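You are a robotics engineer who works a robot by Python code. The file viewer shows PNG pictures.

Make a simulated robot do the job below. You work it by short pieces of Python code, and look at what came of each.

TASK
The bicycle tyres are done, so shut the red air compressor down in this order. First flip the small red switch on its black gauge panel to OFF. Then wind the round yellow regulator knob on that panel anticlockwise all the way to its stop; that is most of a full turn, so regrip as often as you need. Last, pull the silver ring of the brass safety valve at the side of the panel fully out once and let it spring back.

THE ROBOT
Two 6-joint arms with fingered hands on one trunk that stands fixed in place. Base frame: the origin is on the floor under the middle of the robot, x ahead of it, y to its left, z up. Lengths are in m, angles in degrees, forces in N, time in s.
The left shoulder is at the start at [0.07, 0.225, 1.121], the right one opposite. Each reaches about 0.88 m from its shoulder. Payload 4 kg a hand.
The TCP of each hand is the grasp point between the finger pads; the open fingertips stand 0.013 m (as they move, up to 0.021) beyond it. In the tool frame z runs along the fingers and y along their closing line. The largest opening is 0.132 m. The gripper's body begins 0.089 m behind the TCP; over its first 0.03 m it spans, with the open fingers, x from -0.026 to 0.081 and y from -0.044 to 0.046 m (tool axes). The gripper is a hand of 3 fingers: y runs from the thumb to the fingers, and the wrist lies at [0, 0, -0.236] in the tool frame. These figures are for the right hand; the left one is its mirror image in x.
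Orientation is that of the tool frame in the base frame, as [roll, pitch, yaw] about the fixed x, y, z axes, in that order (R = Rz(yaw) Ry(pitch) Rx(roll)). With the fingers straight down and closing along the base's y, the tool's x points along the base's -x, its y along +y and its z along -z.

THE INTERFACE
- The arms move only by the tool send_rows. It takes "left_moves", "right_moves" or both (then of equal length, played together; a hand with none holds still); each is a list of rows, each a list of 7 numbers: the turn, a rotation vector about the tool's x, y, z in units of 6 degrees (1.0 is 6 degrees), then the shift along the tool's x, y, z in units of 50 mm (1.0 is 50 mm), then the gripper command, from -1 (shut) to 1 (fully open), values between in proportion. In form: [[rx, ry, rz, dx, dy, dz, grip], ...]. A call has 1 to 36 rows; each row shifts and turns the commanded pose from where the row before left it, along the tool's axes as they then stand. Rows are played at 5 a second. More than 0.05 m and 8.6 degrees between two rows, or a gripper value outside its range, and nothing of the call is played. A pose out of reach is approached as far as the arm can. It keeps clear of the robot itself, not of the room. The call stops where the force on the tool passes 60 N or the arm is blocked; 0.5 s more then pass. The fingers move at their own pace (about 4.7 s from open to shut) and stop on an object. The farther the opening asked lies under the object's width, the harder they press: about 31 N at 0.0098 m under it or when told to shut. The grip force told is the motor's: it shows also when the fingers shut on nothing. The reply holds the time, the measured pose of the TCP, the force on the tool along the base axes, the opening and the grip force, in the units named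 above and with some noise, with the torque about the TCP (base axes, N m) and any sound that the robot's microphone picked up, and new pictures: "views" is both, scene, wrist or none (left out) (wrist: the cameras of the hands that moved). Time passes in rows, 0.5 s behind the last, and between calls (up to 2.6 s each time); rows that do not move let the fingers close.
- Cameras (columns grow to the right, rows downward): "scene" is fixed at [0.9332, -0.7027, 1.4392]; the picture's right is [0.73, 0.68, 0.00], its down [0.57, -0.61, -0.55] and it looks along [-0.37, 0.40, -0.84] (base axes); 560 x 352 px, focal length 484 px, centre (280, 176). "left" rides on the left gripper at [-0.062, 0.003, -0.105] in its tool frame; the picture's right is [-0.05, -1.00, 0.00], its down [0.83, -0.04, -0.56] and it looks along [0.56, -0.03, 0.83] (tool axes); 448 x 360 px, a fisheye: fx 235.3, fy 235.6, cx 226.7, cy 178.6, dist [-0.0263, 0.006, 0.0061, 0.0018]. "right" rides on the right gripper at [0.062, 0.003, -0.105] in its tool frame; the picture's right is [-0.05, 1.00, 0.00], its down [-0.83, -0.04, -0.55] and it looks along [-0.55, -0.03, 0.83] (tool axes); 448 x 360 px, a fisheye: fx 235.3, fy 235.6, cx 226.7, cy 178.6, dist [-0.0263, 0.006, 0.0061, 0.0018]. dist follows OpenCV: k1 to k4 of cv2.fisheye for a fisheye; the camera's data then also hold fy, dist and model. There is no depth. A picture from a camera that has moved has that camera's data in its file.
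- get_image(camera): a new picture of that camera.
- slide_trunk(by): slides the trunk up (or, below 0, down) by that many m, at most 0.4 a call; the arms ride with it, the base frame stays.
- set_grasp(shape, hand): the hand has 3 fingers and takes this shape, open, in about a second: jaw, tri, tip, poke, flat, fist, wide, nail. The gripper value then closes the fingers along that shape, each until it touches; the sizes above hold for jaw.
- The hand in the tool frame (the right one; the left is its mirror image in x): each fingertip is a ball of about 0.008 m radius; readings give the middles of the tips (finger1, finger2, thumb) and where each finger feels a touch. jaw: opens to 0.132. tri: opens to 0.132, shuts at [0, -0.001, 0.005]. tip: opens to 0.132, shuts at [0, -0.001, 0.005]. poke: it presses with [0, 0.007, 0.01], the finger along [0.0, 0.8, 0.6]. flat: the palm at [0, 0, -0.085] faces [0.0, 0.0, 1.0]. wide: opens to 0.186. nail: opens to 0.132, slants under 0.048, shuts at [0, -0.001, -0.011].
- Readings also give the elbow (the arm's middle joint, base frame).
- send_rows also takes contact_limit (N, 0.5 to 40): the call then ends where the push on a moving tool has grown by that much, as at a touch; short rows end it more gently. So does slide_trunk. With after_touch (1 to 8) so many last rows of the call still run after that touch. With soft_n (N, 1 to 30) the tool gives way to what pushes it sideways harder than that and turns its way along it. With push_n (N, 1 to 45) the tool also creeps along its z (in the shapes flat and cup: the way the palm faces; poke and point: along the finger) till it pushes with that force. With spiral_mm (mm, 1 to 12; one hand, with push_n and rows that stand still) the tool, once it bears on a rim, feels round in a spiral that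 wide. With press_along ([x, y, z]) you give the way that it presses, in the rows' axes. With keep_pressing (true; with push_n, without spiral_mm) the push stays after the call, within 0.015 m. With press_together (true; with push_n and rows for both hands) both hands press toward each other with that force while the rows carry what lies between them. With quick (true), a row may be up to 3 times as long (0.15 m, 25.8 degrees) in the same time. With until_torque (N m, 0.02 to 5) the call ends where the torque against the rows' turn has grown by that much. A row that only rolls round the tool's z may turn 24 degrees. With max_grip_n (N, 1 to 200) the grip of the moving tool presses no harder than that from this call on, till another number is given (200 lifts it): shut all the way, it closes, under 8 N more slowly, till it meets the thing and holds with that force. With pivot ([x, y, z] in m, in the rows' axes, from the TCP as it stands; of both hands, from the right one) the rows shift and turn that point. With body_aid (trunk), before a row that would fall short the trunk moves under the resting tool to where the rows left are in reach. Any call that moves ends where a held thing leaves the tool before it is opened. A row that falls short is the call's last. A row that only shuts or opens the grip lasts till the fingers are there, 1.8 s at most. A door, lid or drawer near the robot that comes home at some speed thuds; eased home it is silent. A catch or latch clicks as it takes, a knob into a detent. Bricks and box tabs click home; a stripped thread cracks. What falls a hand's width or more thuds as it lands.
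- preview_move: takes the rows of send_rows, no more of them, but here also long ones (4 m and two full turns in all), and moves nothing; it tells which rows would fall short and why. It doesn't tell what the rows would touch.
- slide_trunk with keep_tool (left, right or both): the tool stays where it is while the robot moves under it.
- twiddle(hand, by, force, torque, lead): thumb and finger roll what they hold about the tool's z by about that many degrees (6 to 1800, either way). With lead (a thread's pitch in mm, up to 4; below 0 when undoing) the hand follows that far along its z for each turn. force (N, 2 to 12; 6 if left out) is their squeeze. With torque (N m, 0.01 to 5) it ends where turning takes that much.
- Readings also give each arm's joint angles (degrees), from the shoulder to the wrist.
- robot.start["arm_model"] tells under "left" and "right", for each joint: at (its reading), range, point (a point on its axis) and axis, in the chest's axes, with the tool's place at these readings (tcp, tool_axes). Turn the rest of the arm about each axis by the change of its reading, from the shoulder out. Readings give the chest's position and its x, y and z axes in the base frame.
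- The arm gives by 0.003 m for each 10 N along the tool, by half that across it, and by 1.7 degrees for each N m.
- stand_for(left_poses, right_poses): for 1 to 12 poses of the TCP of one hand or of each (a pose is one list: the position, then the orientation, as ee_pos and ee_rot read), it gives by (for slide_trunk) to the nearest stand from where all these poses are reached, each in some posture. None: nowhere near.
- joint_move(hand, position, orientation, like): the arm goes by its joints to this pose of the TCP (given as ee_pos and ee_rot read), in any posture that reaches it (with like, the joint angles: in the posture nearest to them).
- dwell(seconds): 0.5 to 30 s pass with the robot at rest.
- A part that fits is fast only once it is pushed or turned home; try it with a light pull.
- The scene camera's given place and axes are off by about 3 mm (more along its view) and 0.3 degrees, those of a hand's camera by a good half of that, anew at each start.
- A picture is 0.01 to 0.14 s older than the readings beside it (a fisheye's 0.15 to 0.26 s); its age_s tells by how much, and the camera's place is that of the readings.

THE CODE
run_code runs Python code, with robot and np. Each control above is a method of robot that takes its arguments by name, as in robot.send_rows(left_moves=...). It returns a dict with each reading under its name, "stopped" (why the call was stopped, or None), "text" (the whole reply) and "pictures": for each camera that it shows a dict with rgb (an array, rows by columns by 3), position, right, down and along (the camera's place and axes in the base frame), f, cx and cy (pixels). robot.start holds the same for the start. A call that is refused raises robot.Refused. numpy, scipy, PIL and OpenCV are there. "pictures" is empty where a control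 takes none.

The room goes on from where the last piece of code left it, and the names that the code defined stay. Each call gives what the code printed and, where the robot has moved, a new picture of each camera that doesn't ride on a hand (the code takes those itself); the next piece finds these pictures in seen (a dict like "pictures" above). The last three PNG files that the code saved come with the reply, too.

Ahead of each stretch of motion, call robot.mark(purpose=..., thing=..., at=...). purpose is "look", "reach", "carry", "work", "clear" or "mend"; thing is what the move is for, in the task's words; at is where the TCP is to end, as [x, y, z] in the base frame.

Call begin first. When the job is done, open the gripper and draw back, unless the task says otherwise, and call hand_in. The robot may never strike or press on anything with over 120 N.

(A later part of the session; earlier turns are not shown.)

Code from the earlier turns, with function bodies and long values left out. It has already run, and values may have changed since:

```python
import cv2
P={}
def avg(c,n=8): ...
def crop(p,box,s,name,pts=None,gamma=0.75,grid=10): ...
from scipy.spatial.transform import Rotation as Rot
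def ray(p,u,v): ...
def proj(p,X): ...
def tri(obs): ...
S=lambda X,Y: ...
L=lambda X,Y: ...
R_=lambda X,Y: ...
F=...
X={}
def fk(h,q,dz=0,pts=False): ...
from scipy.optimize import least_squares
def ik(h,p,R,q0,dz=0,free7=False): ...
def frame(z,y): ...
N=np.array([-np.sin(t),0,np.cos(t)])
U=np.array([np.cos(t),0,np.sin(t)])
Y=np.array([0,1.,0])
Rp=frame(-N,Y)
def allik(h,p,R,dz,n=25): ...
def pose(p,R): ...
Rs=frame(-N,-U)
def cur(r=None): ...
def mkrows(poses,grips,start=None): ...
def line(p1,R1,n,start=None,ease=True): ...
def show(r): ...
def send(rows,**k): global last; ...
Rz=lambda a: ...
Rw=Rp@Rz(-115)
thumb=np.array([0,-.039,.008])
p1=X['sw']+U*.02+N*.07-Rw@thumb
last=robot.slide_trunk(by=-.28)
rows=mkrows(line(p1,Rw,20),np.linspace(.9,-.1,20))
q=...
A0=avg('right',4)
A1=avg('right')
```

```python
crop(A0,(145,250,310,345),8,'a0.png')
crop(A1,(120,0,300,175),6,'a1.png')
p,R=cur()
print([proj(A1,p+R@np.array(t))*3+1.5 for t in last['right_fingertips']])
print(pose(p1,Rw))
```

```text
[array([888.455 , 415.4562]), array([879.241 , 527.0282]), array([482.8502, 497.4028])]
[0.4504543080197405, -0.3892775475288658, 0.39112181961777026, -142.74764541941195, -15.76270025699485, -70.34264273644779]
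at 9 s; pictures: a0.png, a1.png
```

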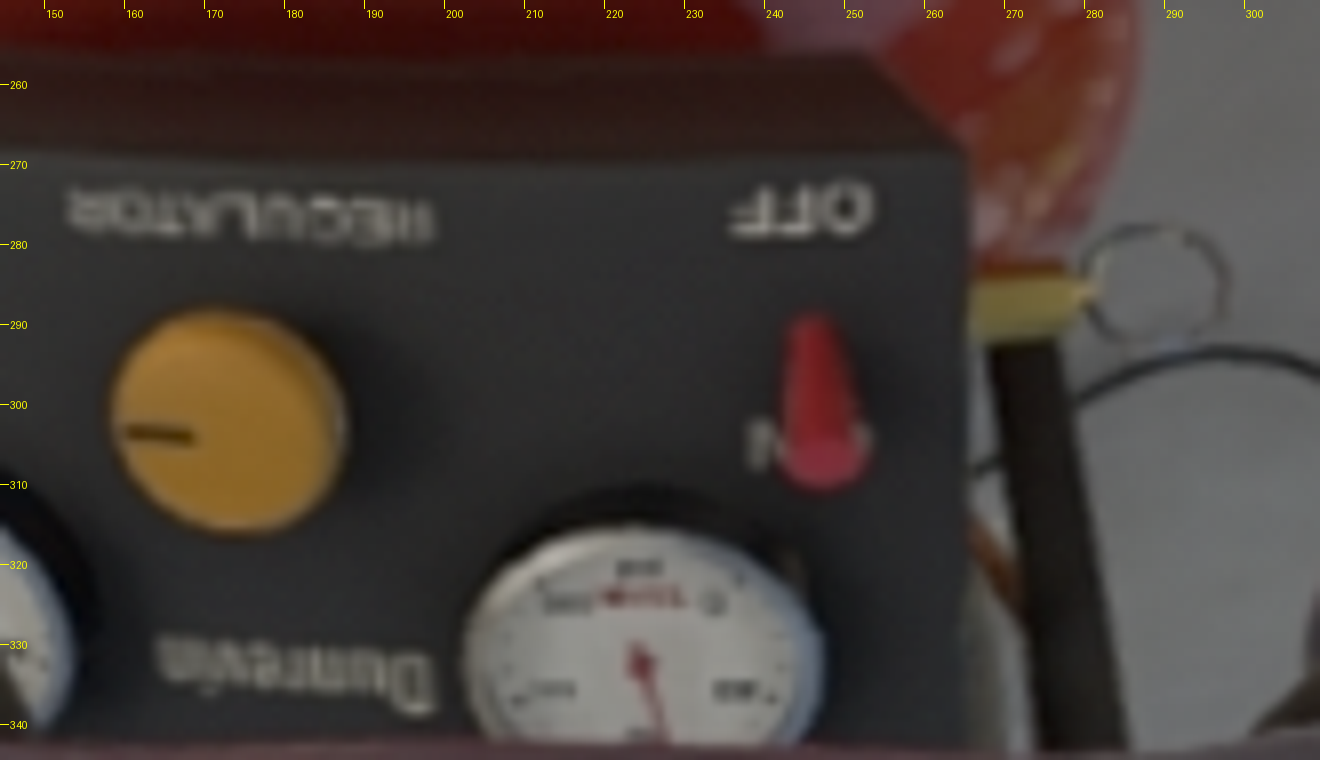

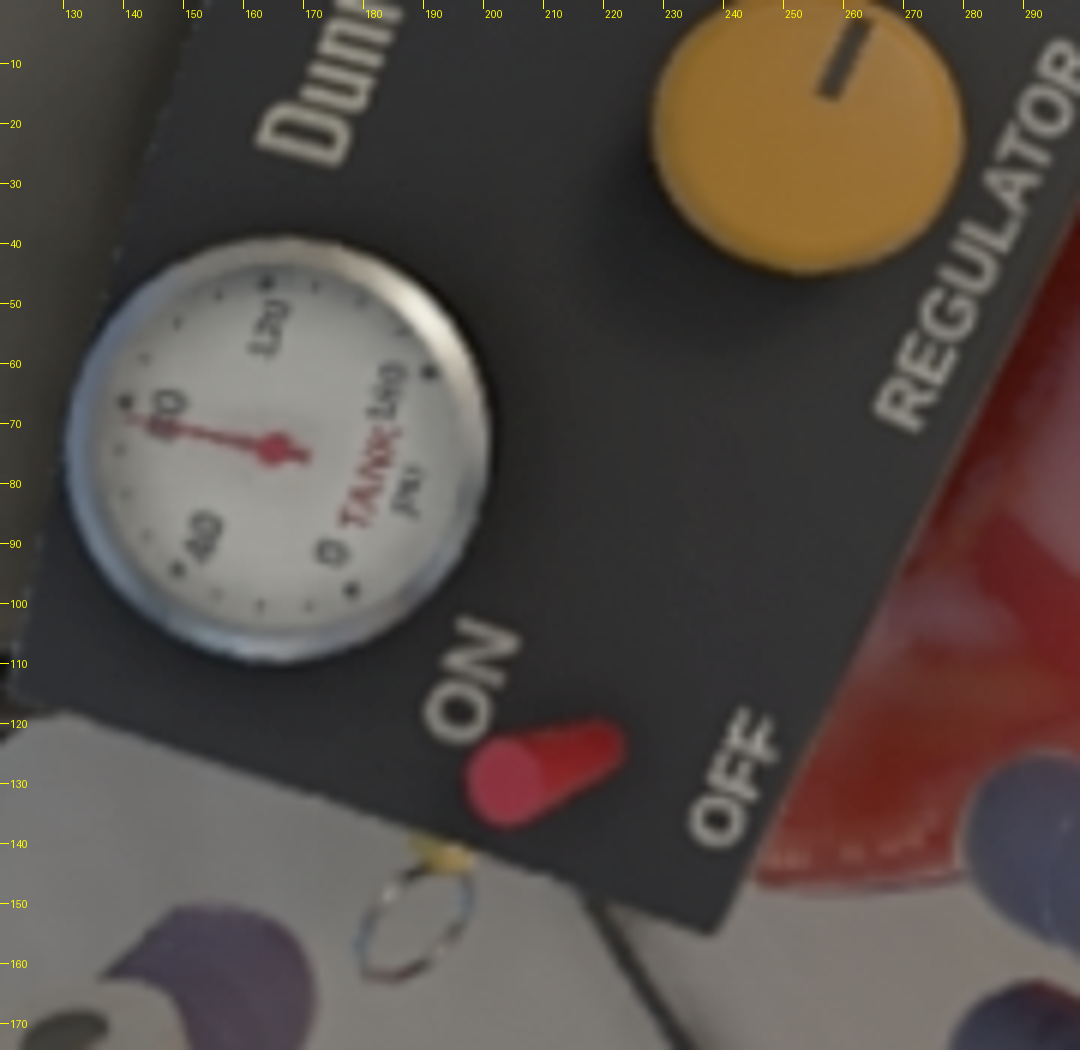

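```python
a0=lambda X,Y:(A0,(145+X/8-.5,250+Y/8-.5))
a1=lambda X,Y:(A1,(120+X/6-.5,Y/6-.5))
G={k:list(v) for k,v in F.items()}
G['sw']+=[a0(824,464),a1(505,782)]
G['swbase']+=[a0(812,330),a1(597,748)]
G['knob']+=[a0(226,433),a1(809,124)]
G['g1']+=[a0(641,663),a1(274,448)]
G['c_lowL']+=[a0(966,150),a1(716,938)]
G['c_upL']+=[a1(6,694)]
G['ring']+=[a0(1156,286),a1(414,920)]
G['ringout']+=[a0(1228,282),a1(388,979)]
def corr(p,c):
    M=np.c_[p['right'],p['down'],p['along']]; M2=M@Rot.from_rotvec(c[:3]).as_matrix()
    q=dict(p);q['right'],q['down'],q['along']=M2.T;q['position']=p['position']+M@c[3:];return q
def bundle(G):
    ks=list(G); x0=np.r_[np.zeros(18),np.concatenate([tri(G[k])[0] for k in ks])]
    def f(x):
        r=[]
        for i,k in enumerate(ks):
            for p,uv in G[k]:
                j=0 if p is P['scene'] else 1 if p is P['left'] else 2
                r+=list((proj(corr(p,x[6*j:6*j+6]),x[18+3*i:21+3*i])-np.array(uv)-.5)/.5)
        sg=np.r_[[.005]*3,[.003]*3,[.003]*3,[.0017]*3,[.003]*3,[.0017]*3]
        return np.r_[r,x[:18]/sg]
    s=least_squares(f,x0,loss='soft_l1'); print('rms',np.sqrt(np.mean(s.fun**2)),s.x[:18].reshape(3,6))
    return {k:s.x[18+3*i:21+3*i] for i,k in enumerate(ks)},s.x[:18].reshape(3,6)
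X2,C=bundle(G)
O=X2['c_lowL']
for k in G:
    o=[g for g in G[k] if g[0] is not P['scene'] and g[0] is not P['left']]
    print(k,X2[k],'u,h',round((X2[k]-O)@U,4),round((X2[k]-O)@N,4),tri(o) if len(o)>1 else '')
```

```text
rms 0.8741073980901962 [[ 0.0009  0.0009  0.0024  0.0005 -0.0009 -0.0008]
 [-0.0013  0.0001  0.0018 -0.0002  0.0012 -0.0003]
 [-0.0014 -0.0031 -0.0058  0.0013 -0.0024  0.0007]]
sw [ 0.5115 -0.3719  0.3438] u,h 0.0441 0.032 (array([ 0.509 , -0.373 ,  0.3474]), [np.float64(0.5), np.float64(1.3), np.float64(1.0)])
swbase [ 0.5195 -0.3718  0.3146] u,h 0.0315 0.0044 (array([ 0.5175, -0.3727,  0.3178]), [np.float64(1.0), np.float64(2.2), np.float64(1.8)])
knob [ 0.5116 -0.47    0.3392] u,h 0.0412 0.0283 (array([ 0.5104, -0.4699,  0.341 ]), [np.float64(0.9), np.float64(1.4), np.float64(0.8)])
g1 [ 0.5562 -0.4031  0.3641] u,h 0.0914 0.0188 (array([ 0.5536, -0.404 ,  0.3666]), [np.float64(0.5), np.float64(1.7), np.float64(1.3)])
g2 [ 0.5562 -0.5357  0.3644] u,h 0.0916 0.019 
lamp [ 0.52   -0.5644  0.3165] u,h 0.0331 0.0055 
c_lowL [ 0.4982 -0.3451  0.291 ] u,h 0.0 0.0 (array([ 0.4966, -0.3461,  0.2951]), [np.float64(1.4), np.float64(1.7), np.float64(1.2)])
c_lowR [ 0.4987 -0.5924  0.2931] u,h 0.0017 0.0013 
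c_upL [ 0.5972 -0.3446  0.3746] u,h 0.1296 0.0005 (array([ 0.596 , -0.3453,  0.3774]), [np.float64(1.0), np.float64(1.0)])
c_upR [ 0.5973 -0.5922  0.3747] u,h 0.1298 0.0005 
valve_end [ 0.5665 -0.3147  0.2849] u,h 0.0484 -0.0485 
ring [ 0.5682 -0.2984  0.2829] u,h 0.0484 -0.0512 (array([ 0.5674, -0.2995,  0.2852]), [np.float64(2.3), np.float64(2.5), np.float64(0.3)])
ringout [ 0.5675 -0.2842  0.285 ] u,h 0.0492 -0.0491 (array([ 0.5679, -0.2844,  0.2865]), [np.float64(1.6), np.float64(2.4), np.float64(0.8)])
valve_base [ 0.5661 -0.3428  0.2854] u,h 0.0484 -0.0479
at 9 s; pictures: none, as the robot has not moved
```

```python
def PP(u,y,h):
    p=O+U*u+N*h; p=p.copy(); p[1]=y; return p
th=np.array(last['right_fingertips'][2])
p2=PP(.064,-.372,.030)-Rw@th
robot.mark(purpose='reach',thing='small red switch',at=list(map(float,p2)))
send(mkrows(line(p2,Rw,8),[-.1]*8))
print(pose(p2,Rw))
A2=avg('right',4)
crop(A2,(0,0,448,360),3,'a1.png',pts=[proj(corr(A2,C[2]),x)-.5 for x in X2.values()],grid=50)
crop(avg('scene',4),(170,195,310,305),8,'s.png')
```

```text
time_s: 10.7
right_ee_pos: [0.4998, -0.3893, 0.3355]
right_ee_rot: [-142.3, -15.6, -70.5]
right_wrist_force: [-0.6, 0.6, -0.2]
right_moment: [0.0, -0.01, -0.01]
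right_grip_width: 0.0594
right_grasp_force: 0.2
right_shape: jaw
right_fingertips: [[0.0121, 0.0382, 0.0047], [-0.0127, 0.0377, 0.0045], [0.0003, -0.038, 0.0038]]
right_joint angles: [96.9, 36.1, 0.0, 103.1, -28.1, 45.7, 144.7]
right_elbow: [0.3339, -0.4144, 0.8426]
right joints allow a turn about the tool's z of: [20.0, -320.0]
trunk travel left (down, up): [-0.374, 0.466]
chest position: [0.0156, 0.0003, 0.8405]
[0.49951689896655593, -0.3882229221828019, 0.3370873197143168, -142.74764541941195, -15.76270025699485, -70.34264273644779]
at 11 s; pictures: scene, a1.png, s.png
```

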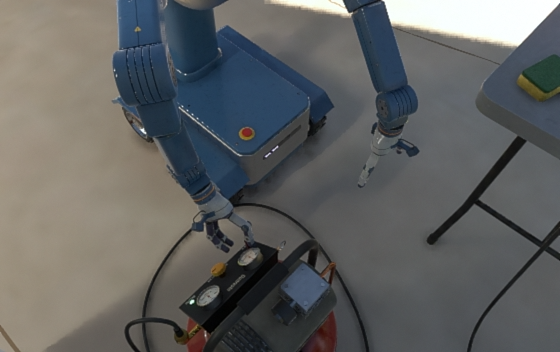

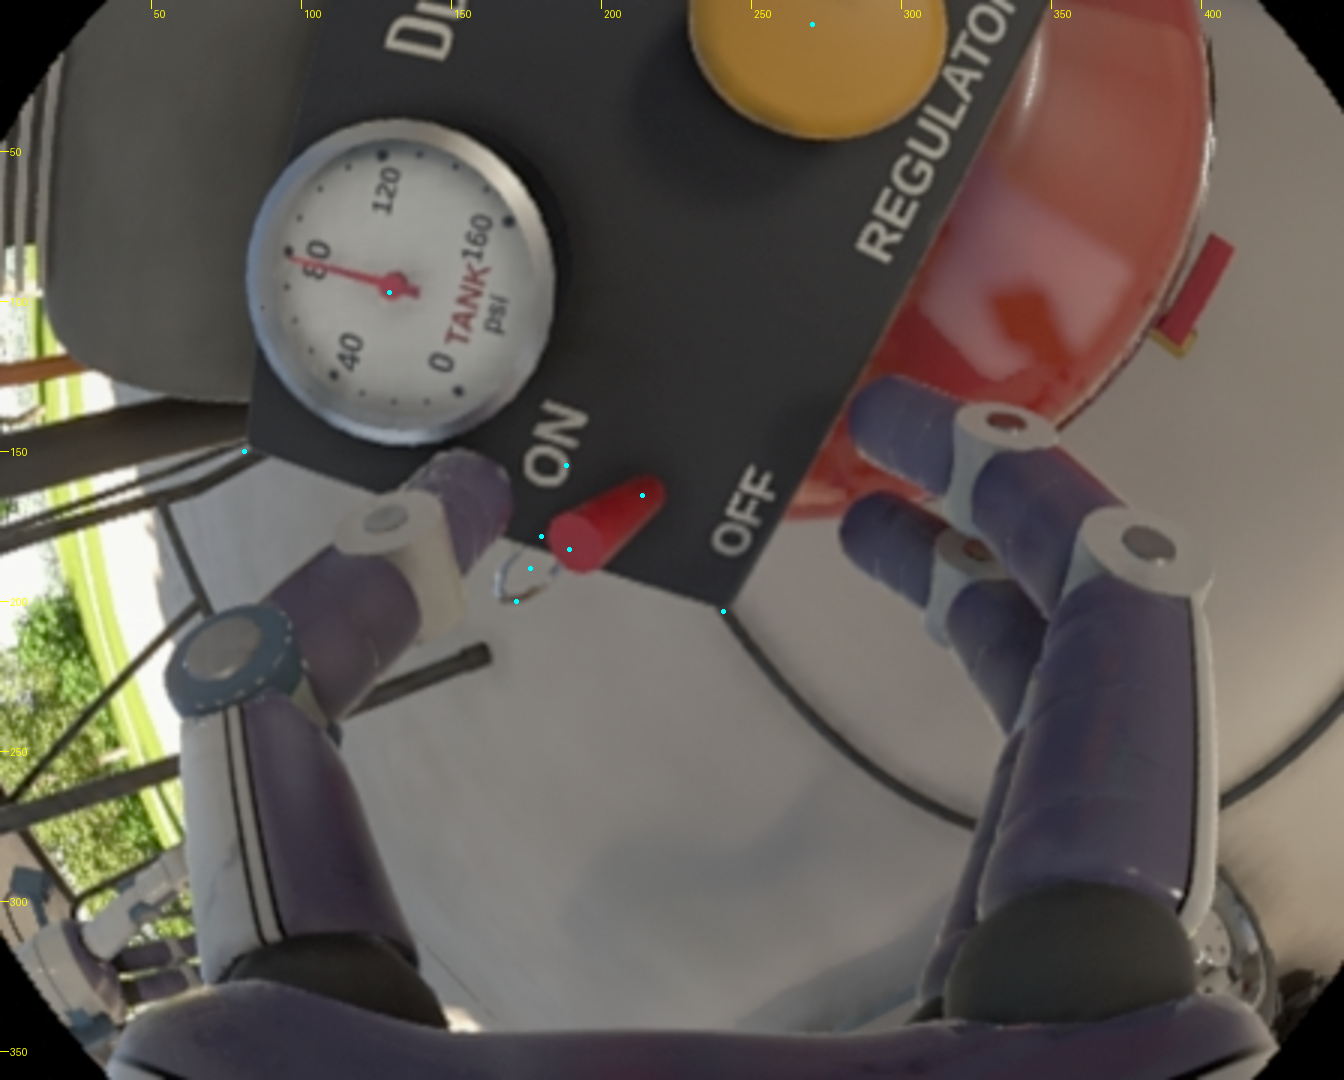

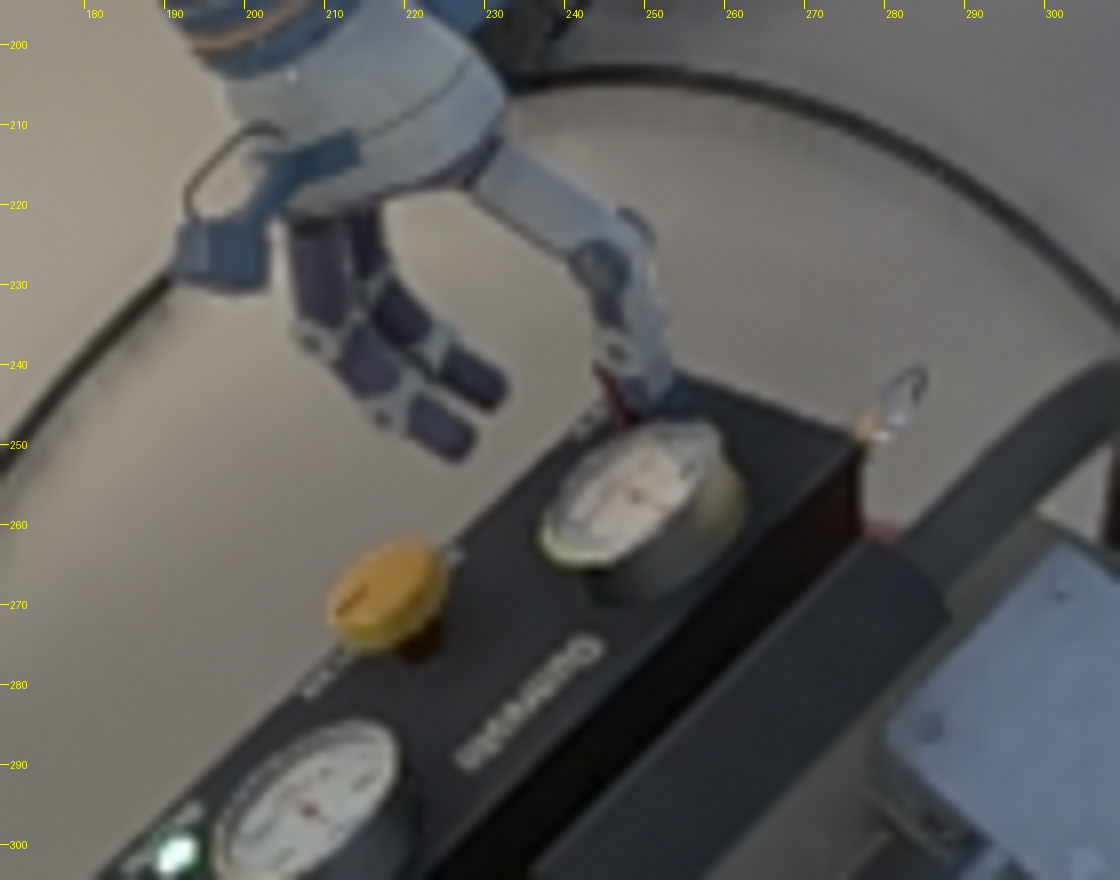

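```python
p,R=cur()
p3=p-U*.030
robot.mark(purpose='work',thing='small red switch',at=list(map(float,p3)))
send(mkrows(line(p3,R,8,ease=False),[-.1]*8),contact_limit=14)
A3=avg('right',4)
crop(A3,(0,0,448,360),3,'a1.png',grid=50)
crop(avg('scene',4),(170,195,310,315),8,'s.png')
```

```text
time_s: 13.6
right_ee_pos: [0.4771, -0.39, 0.3193]
right_ee_rot: [-142.9, -15.4, -70.2]
right_wrist_force: [-0.5, -0.4, -0.3]
right_moment: [0.0, -0.02, -0.02]
right_grip_width: 0.0589
right_grasp_force: 0.1
right_shape: jaw
right_fingertips: [[0.0121, 0.0382, 0.0047], [-0.0127, 0.0377, 0.0045], [0.0003, -0.038, 0.0038]]
right_joint angles: [93.4, 36.2, 0.0, 102.9, -29.1, 48.3, 145.2]
right_elbow: [0.3304, -0.4149, 0.8275]
right joints allow a turn about the tool's z of: [20.0, -320.0]
trunk travel left (down, up): [-0.374, 0.466]
chest position: [0.0155, 0.0003, 0.8405]
heard: click
at 14 s; pictures: scene, a1.png, s.png
```

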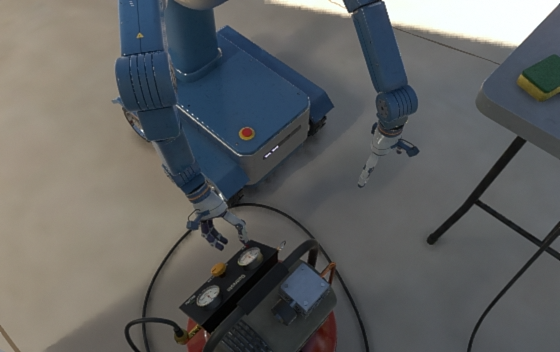

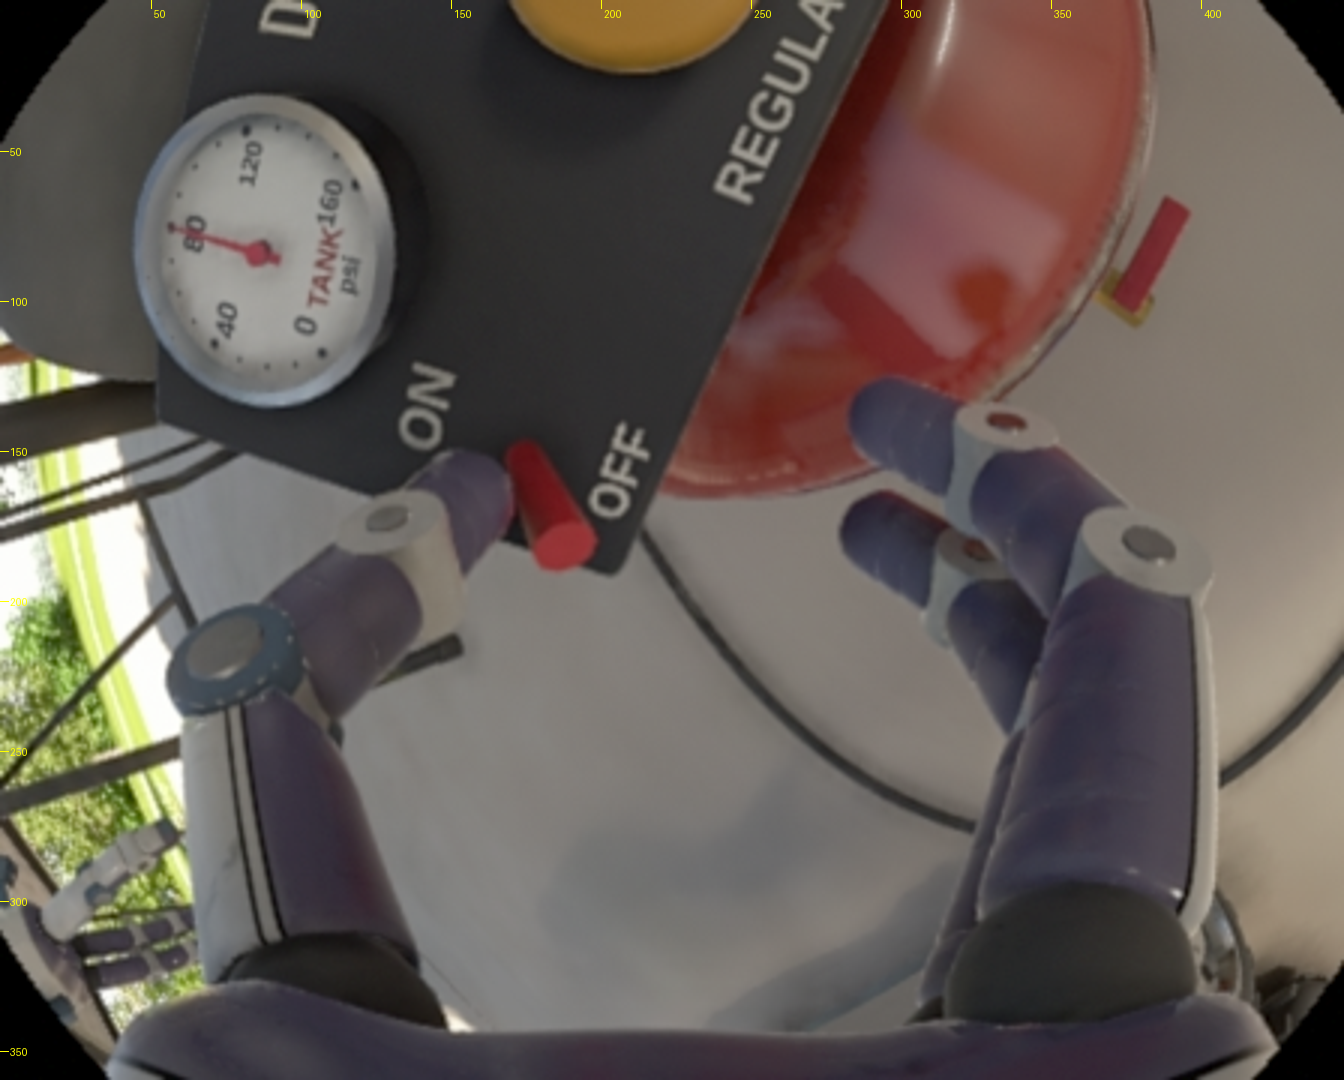

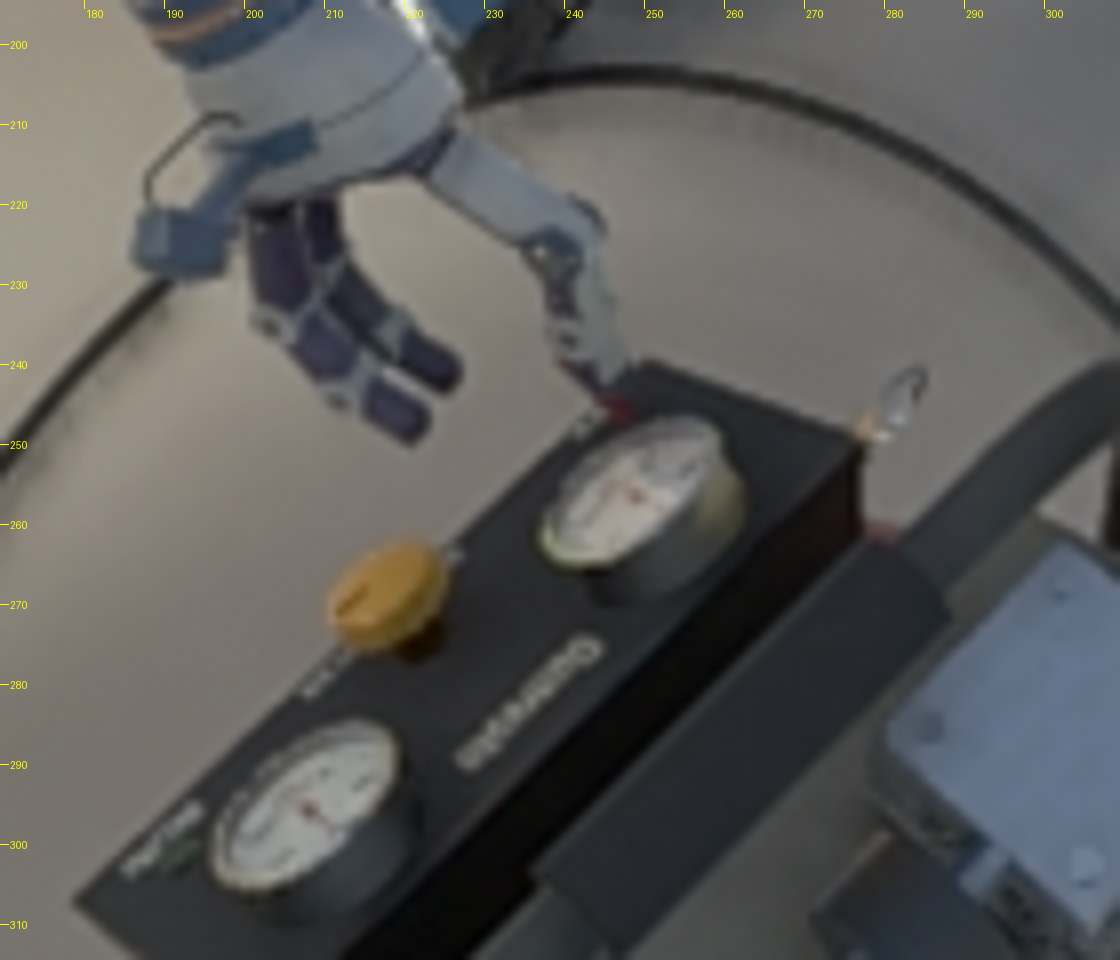

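```python
def bez(ctrl,R1,n,start=None):
    p0,R0=start or cur(); rv=Rot.from_matrix(R0.T@R1).as_rotvec(); out=[]
    s=np.arange(1,n+1)/n; s=.5*s+.5*(3*s*s-2*s**3)
    for a in s:
        c=[p0]+list(ctrl)
        while len(c)>1: c=[c[i]*(1-a)+c[i+1]*a for i in range(len(c)-1)]
        out.append((c[0],R0@Rot.from_rotvec(rv*a).as_matrix()))
    return out
Rk=Rp@Rz(-108)
p,R=cur()
p4=X2['knob']+N*.016
robot.mark(purpose='reach',thing='yellow regulator knob',at=list(map(float,p4)))
path=bez([p+N*.03,p4+N*.025+Y*.01,p4],Rk,12)
for pp,RR in path: print([np.round([(pp+RR@t-O)@U,(pp+RR@t)[1],(pp+RR@t-O)@N],3) for t in np.array(last['right_fingertips'])[[0,2]]])
rows=mkrows(path,[-.1]*12)
print(robot.preview_move(right_moves=rows)['text'])
send(rows)
print(pose(p4,Rk))
A4=avg('right',6)
crop(A4,(0,0,448,360),3,'a1.png',pts=[proj(corr(A4,C[2]),x)-.5 for x in X2.values()],grid=50)
crop(avg('scene',4),(170,195,310,315),8,'s.png')
```

```text
[array([-0.027, -0.417,  0.035]), array([ 0.037, -0.375,  0.036])]
[array([-0.026, -0.419,  0.04 ]), array([ 0.038, -0.378,  0.041])]
[array([-0.024, -0.424,  0.046]), array([ 0.041, -0.383,  0.046])]
[array([-0.02 , -0.431,  0.05 ]), array([ 0.045, -0.391,  0.051])]
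[array([-0.015, -0.44 ,  0.054]), array([ 0.051, -0.401,  0.055])]
[array([-0.01 , -0.451,  0.056]), array([ 0.057, -0.413,  0.057])]
[array([-0.004, -0.463,  0.056]), array([ 0.063, -0.425,  0.057])]
[array([ 0.001, -0.473,  0.054]), array([ 0.069, -0.436,  0.055])]
[array([ 0.005, -0.482,  0.051]), array([ 0.073, -0.445,  0.052])]
[array([ 0.007, -0.488,  0.047]), array([ 0.076, -0.452,  0.048])]
[array([ 0.008, -0.491,  0.043]), array([ 0.077, -0.456,  0.044])]
[array([ 0.009, -0.493,  0.04 ]), array([ 0.077, -0.459,  0.041])]
every row is in reach
right fingertips at the last pose, as now bent (base frame): [[0.478, -0.492, 0.326], [0.473, -0.469, 0.322], [0.53, -0.457, 0.371]]
time_s: 16.3
right_ee_pos: [0.5001, -0.4698, 0.3515]
right_ee_rot: [-141.3, -11.5, -75.8]
right_wrist_force: [-0.2, 0.1, -1.1]
right_moment: [-0.03, 0.0, 0.0]
right_grip_width: 0.0591
right_grasp_force: 0.1
right_shape: jaw
right_fingertips: [[0.0121, 0.0382, 0.0047], [-0.0127, 0.0377, 0.0045], [0.0003, -0.038, 0.0038]]
right_joint angles: [101.4, 50.2, 0.0, 96.3, -43.1, 34.1, 153.4]
right_elbow: [0.2778, -0.4736, 0.8526]
right joints allow a turn about the tool's z of: [10.0, -330.0]
trunk travel left (down, up): [-0.374, 0.466]
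chest position: [0.0157, 0.0004, 0.8405]
[0.5013176683344296, -0.4699875008016369, 0.35142344538939135, -141.40904169754276, -11.45699076698933, -76.02293188904646]
at 16 s; pictures: scene, a1.png, s.png
```

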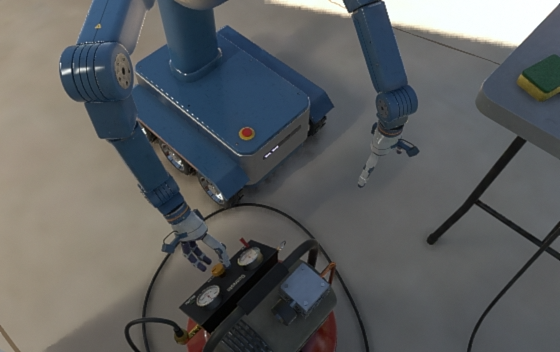

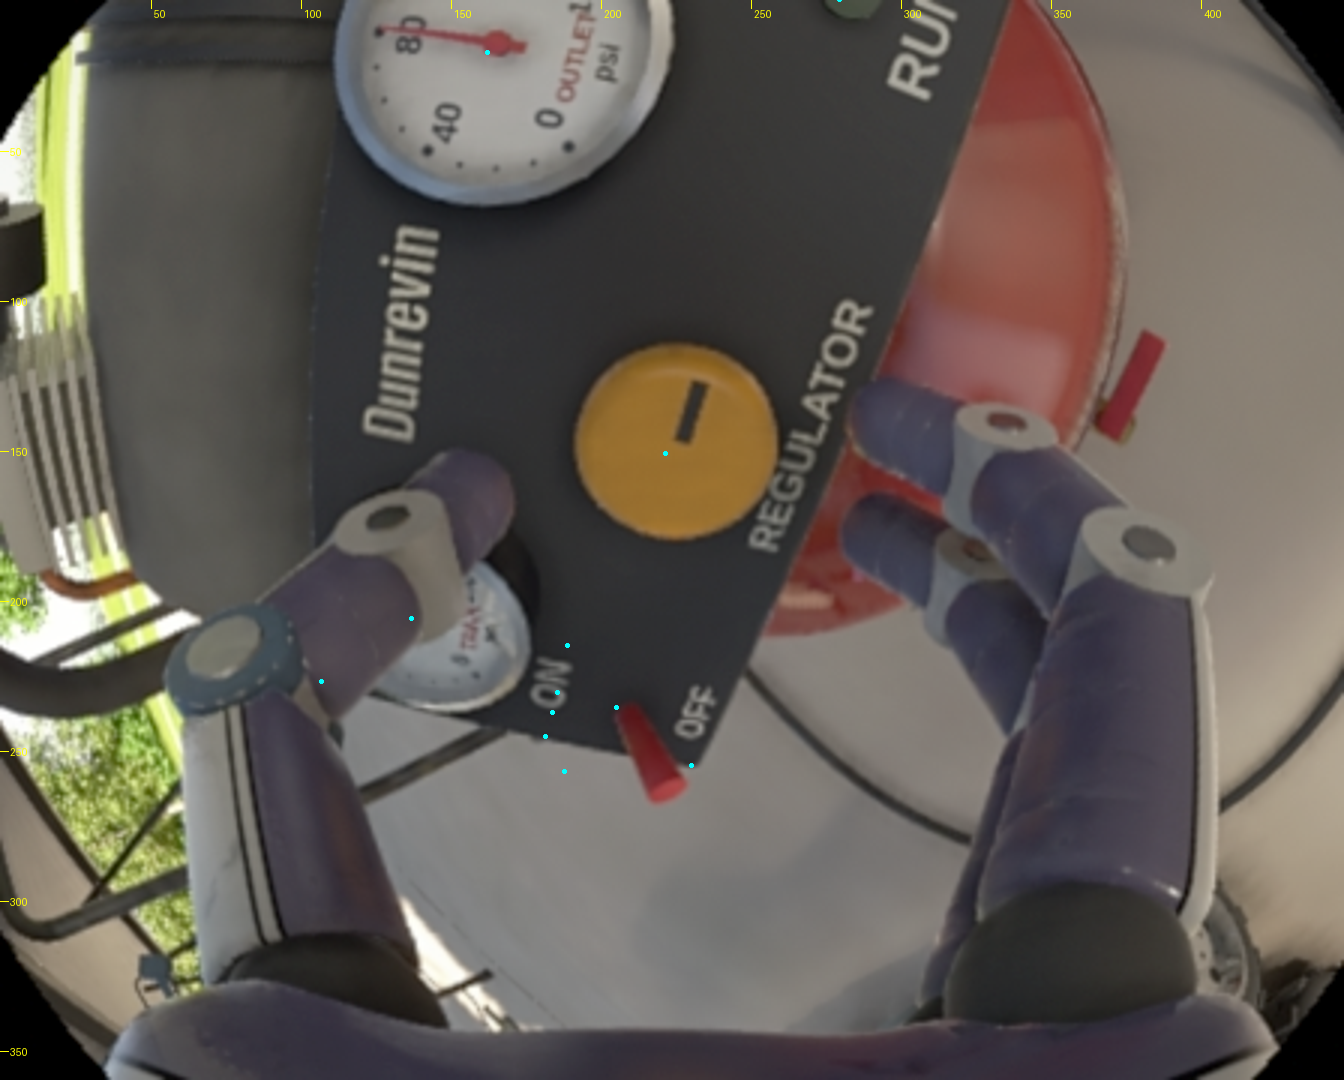

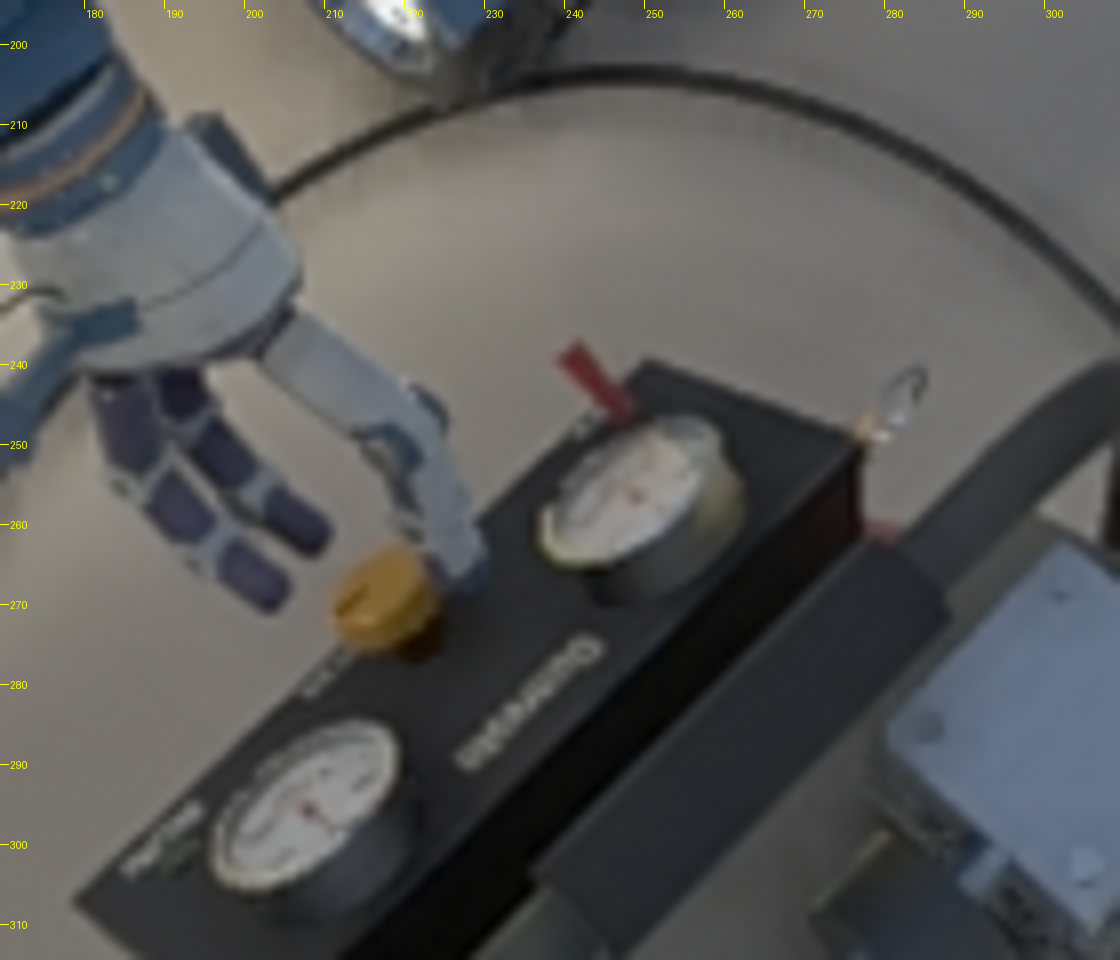

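```python
f3=lambda A,X,Y:(A,(X/3-.5,Y/3-.5))
G['sw']+=[f3(A2,577,542)]
G['g1']+=[f3(A2,395,285),f3(A3,257,252)]
G['g2']+=[f3(A4,498,43)]
G['knob']+=[f3(A4,679,456)]
G['c_lowL']+=[f3(A2,729,609),f3(A3,617,578),f3(A4,697,767)]
G['c_upL']+=[f3(A2,246,448),f3(A3,156,420)]
G['c_lowR']+=[]
X3,C=bundle(G)
for k in G: print(k,X3[k],'u,h',round((X3[k]-O)@U,4),round((X3[k]-O)@N,4))
def onplane(p,uv,P0,n):
    o,d=ray(p,*uv);return o+d*((P0-o)@n)/(d@n)
# fit knob outline
hsv=cv2.cvtColor(cv2.resize(A4['rgb'],None,fx=4,fy=4,interpolation=cv2.INTER_CUBIC),cv2.COLOR_RGB2HSV)
m=((hsv[...,0]>12)&(hsv[...,0]<25)&(hsv[...,1]>130)&(hsv[...,2]>80)).astype(np.uint8)
c=max(cv2.findContours(m,cv2.RETR_EXTERNAL,cv2.CHAIN_APPROX_NONE)[0],key=cv2.contourArea)[:,0]
c=(c+.5)/4
for cam in [A4,corr(A4,C[2])]:
    pts=np.array([onplane(cam,uv,X3['knob']-N*.002,N) for uv in c if uv[1]>150])
    xy=np.c_[(pts-O)@U,pts[:,1]]
    s=least_squares(lambda x:np.linalg.norm(xy-x[:2],axis=1)-x[2],[.04,-.47,.02]);print(s.x)
    pts=np.array([onplane(cam,uv,X3['knob']-N*.002,N) for uv in c if uv[1]<142])
    xy=np.c_[(pts-O)@U,pts[:,1]]
    s=least_squares(lambda x:np.linalg.norm(xy-x[:2],axis=1)-x[2],[.04,-.47,.02]);print(s.x)
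b=X3['c_upL']-X3['c_lowL'];print(np.degrees(np.arctan2(b[2],b[0])))
```

```text
rms 1.1904848677029958 [[ 0.0009  0.0007  0.0037  0.0001 -0.0007 -0.0011]
 [-0.0014 -0.0005  0.0024  0.0003  0.0013  0.    ]
 [ 0.0016 -0.0041  0.0004  0.0017 -0.0017  0.0013]]
sw [ 0.5113 -0.3728  0.3426] u,h 0.0432 0.0312
swbase [ 0.519  -0.3721  0.3144] u,h 0.031 0.0047
knob [ 0.51   -0.47    0.3387] u,h 0.0397 0.029
g1 [ 0.5555 -0.4041  0.3637] u,h 0.0906 0.0189
g2 [ 0.5552 -0.5376  0.3624] u,h 0.0896 0.0181
lamp [ 0.5188 -0.5649  0.3151] u,h 0.0312 0.0053
c_lowL [ 0.4973 -0.3457  0.2912] u,h -0.0005 0.0008
c_lowR [ 0.4973 -0.5929  0.2911] u,h -0.0006 0.0007
c_upL [ 0.5968 -0.3457  0.3744] u,h 0.1291 0.0005
c_upR [ 0.5961 -0.5931  0.3733] u,h 0.1279 0.0002
valve_end [ 0.5661 -0.3152  0.2845] u,h 0.0478 -0.0486
ring [ 0.5678 -0.2992  0.2829] u,h 0.0481 -0.0509
ringout [ 0.5672 -0.2852  0.285 ] u,h 0.049 -0.0489
valve_base [ 0.5655 -0.3432  0.285 ] u,h 0.0477 -0.0478
[ 0.0391 -0.4671  0.0193]
[ 0.0397 -0.4705  0.0188]
[ 0.0386 -0.4693  0.019 ]
[ 0.0391 -0.4726  0.0185]
39.86964327698284
at 16 s; pictures: none, as the robot has not moved
```

```python
p5=PP(.0393,-.4692,.0275)+Rk@np.array([0,.001,0])
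robot.mark(purpose='reach',thing='yellow regulator knob',at=list(map(float,p5)))
rows=mkrows(line(p5,Rk,4),[-.1,-.15,-.2,-.25])+[[0,0,0,0,0,0,-.65]]
send(rows,max_grip_n=20)
print(pose(p5,Rk))
A5=avg('right',3)
crop(A5,(0,0,448,360),3,'a1.png',grid=50)
crop(avg('scene',4),(170,195,310,315),8,'s.png')
crop(avg('left',4),(330,90,448,250),6,'l.png')
```

```text
time_s: 18.4
right_ee_pos: [0.5122, -0.4683, 0.3355]
right_ee_rot: [-141.3, -11.6, -76.3]
right_wrist_force: [5.1, 1.9, -0.6]
right_moment: [-0.03, 0.02, -0.01]
right_grip_width: 0.0321
right_grasp_force: 19.9
right_shape: jaw
right_fingertips: [[0.0132, 0.0219, 0.0038], [-0.0118, 0.0209, 0.0043], [0.0003, -0.0243, 0.0031]]
right_touch: [[0.0091, 0.0177, 0.0023], [-0.009, 0.0159, 0.0028], [0.0008, -0.0191, 0.0025]]
right_joint angles: [97.0, 45.4, 0.0, 92.2, -42.9, 35.8, 159.2]
right_elbow: [0.2989, -0.4561, 0.8364]
right joints allow a turn about the tool's z of: [10.0, -330.0]
trunk travel left (down, up): [-0.374, 0.466]
chest position: [0.0159, 0.0003, 0.8405]
[0.509929809140295, -0.469509016994375, 0.33668693777525743, -141.40904169754276, -11.45699076698933, -76.02293188904646]
at 18 s; pictures: scene, a1.png, s.png, l.png
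```

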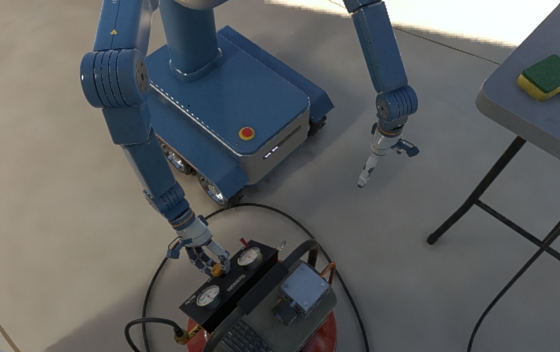

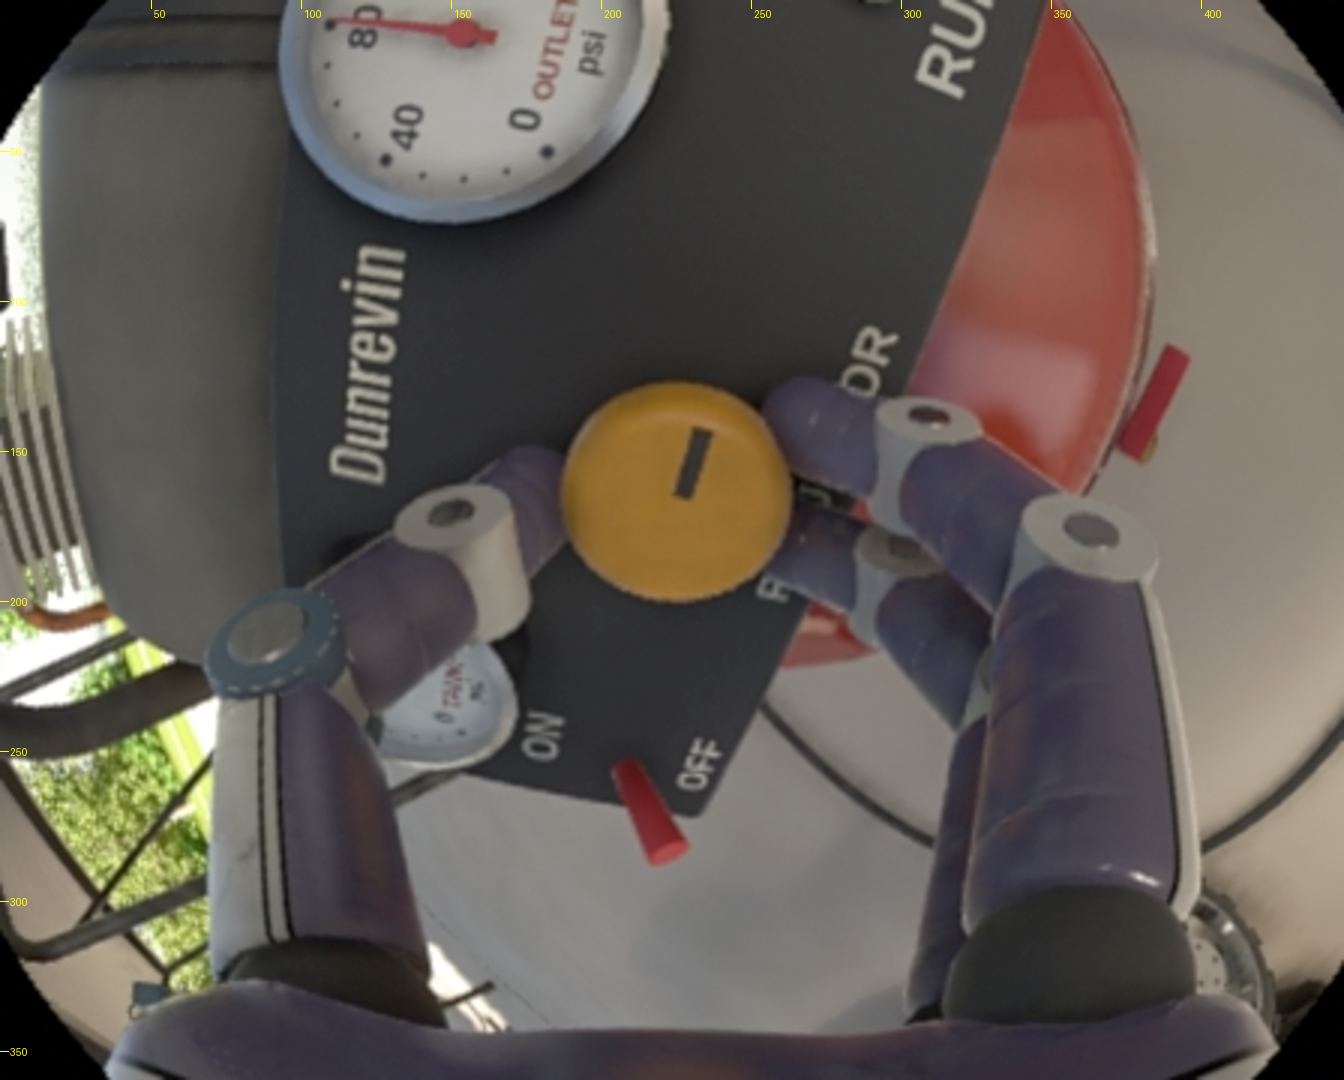

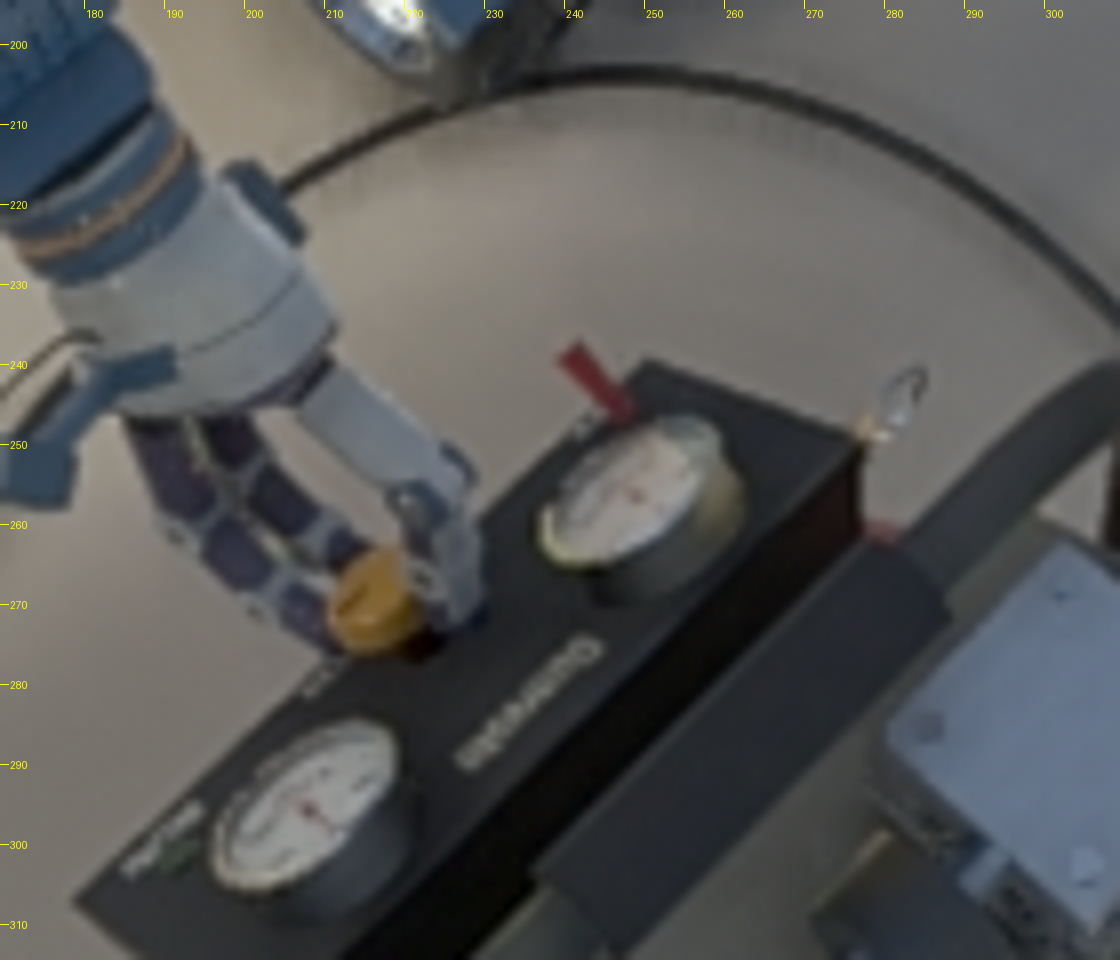

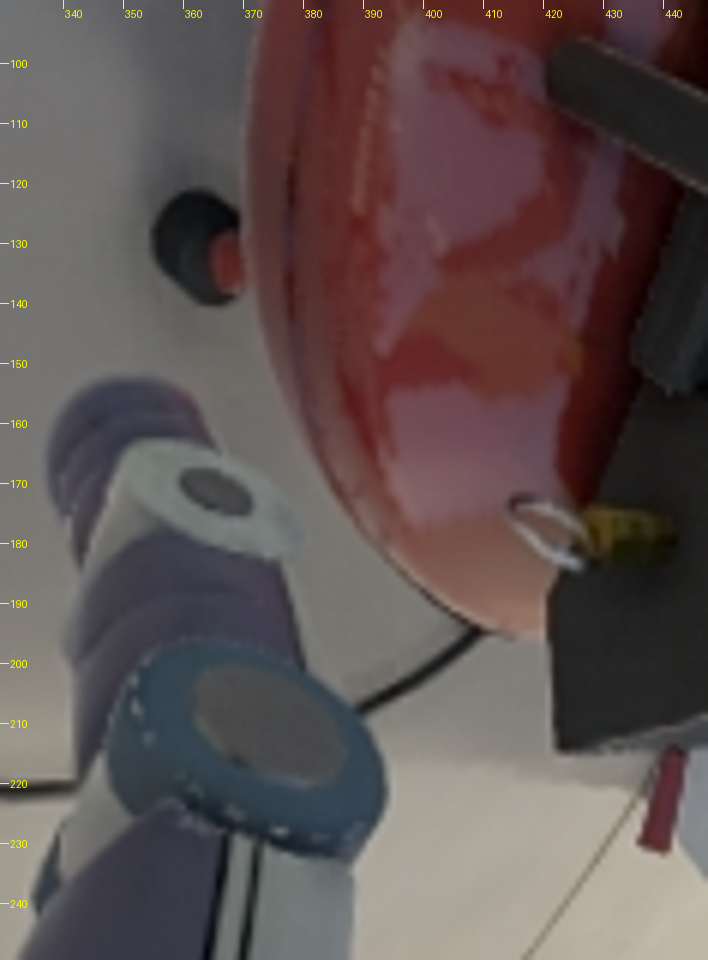

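```python
p,R=cur(); Rk0=R.copy()
robot.mark(purpose='work',thing='yellow regulator knob',at=list(map(float,p)))
rows=[[0,0,-10/6,0,0,0,-.65]]*20
send(rows,until_torque=.3)
def turned():
    p,R=cur(); M=Rk0.T@R; return (-np.degrees(np.arctan2(M[1,0],M[0,0])))%360, np.array(last['right_moment'])@R[:,2]
print(turned())
A6=avg('right',3)
crop(A6,(0,0,448,360),3,'a1.png',grid=50)
crop(avg('scene',4),(170,195,310,315),8,'s.png')
```

```text
time_s: 22.8
right_ee_pos: [0.5131, -0.4718, 0.3352]
right_ee_rot: [146.5, 23.2, 119.8]
right_wrist_force: [4.4, -7.6, 0.4]
right_moment: [0.01, -0.02, -0.07]
right_grip_width: 0.0304
right_grasp_force: 20.5
right_shape: jaw
right_fingertips: [[0.0117, 0.0216, 0.0042], [-0.0127, 0.021, 0.0037], [-0.0005, -0.0226, 0.0035]]
right_touch: [[0.0098, 0.0178, 0.0013], [-0.0089, 0.0174, 0.0007], [0.0008, -0.0173, 0.001]]
right_joint angles: [97.0, 45.6, 0.0, 91.9, -42.8, 35.6, -40.3]
right_elbow: [0.2986, -0.4538, 0.8364]
right joints allow a turn about the tool's z of: [210.0, -130.0]
trunk travel left (down, up): [-0.374, 0.466]
chest position: [0.016, -0.0001, 0.8405]
(np.float64(199.21901668807212), np.float64(0.06028916317972142))
at 23 s; pictures: scene, a1.png, s.png
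```

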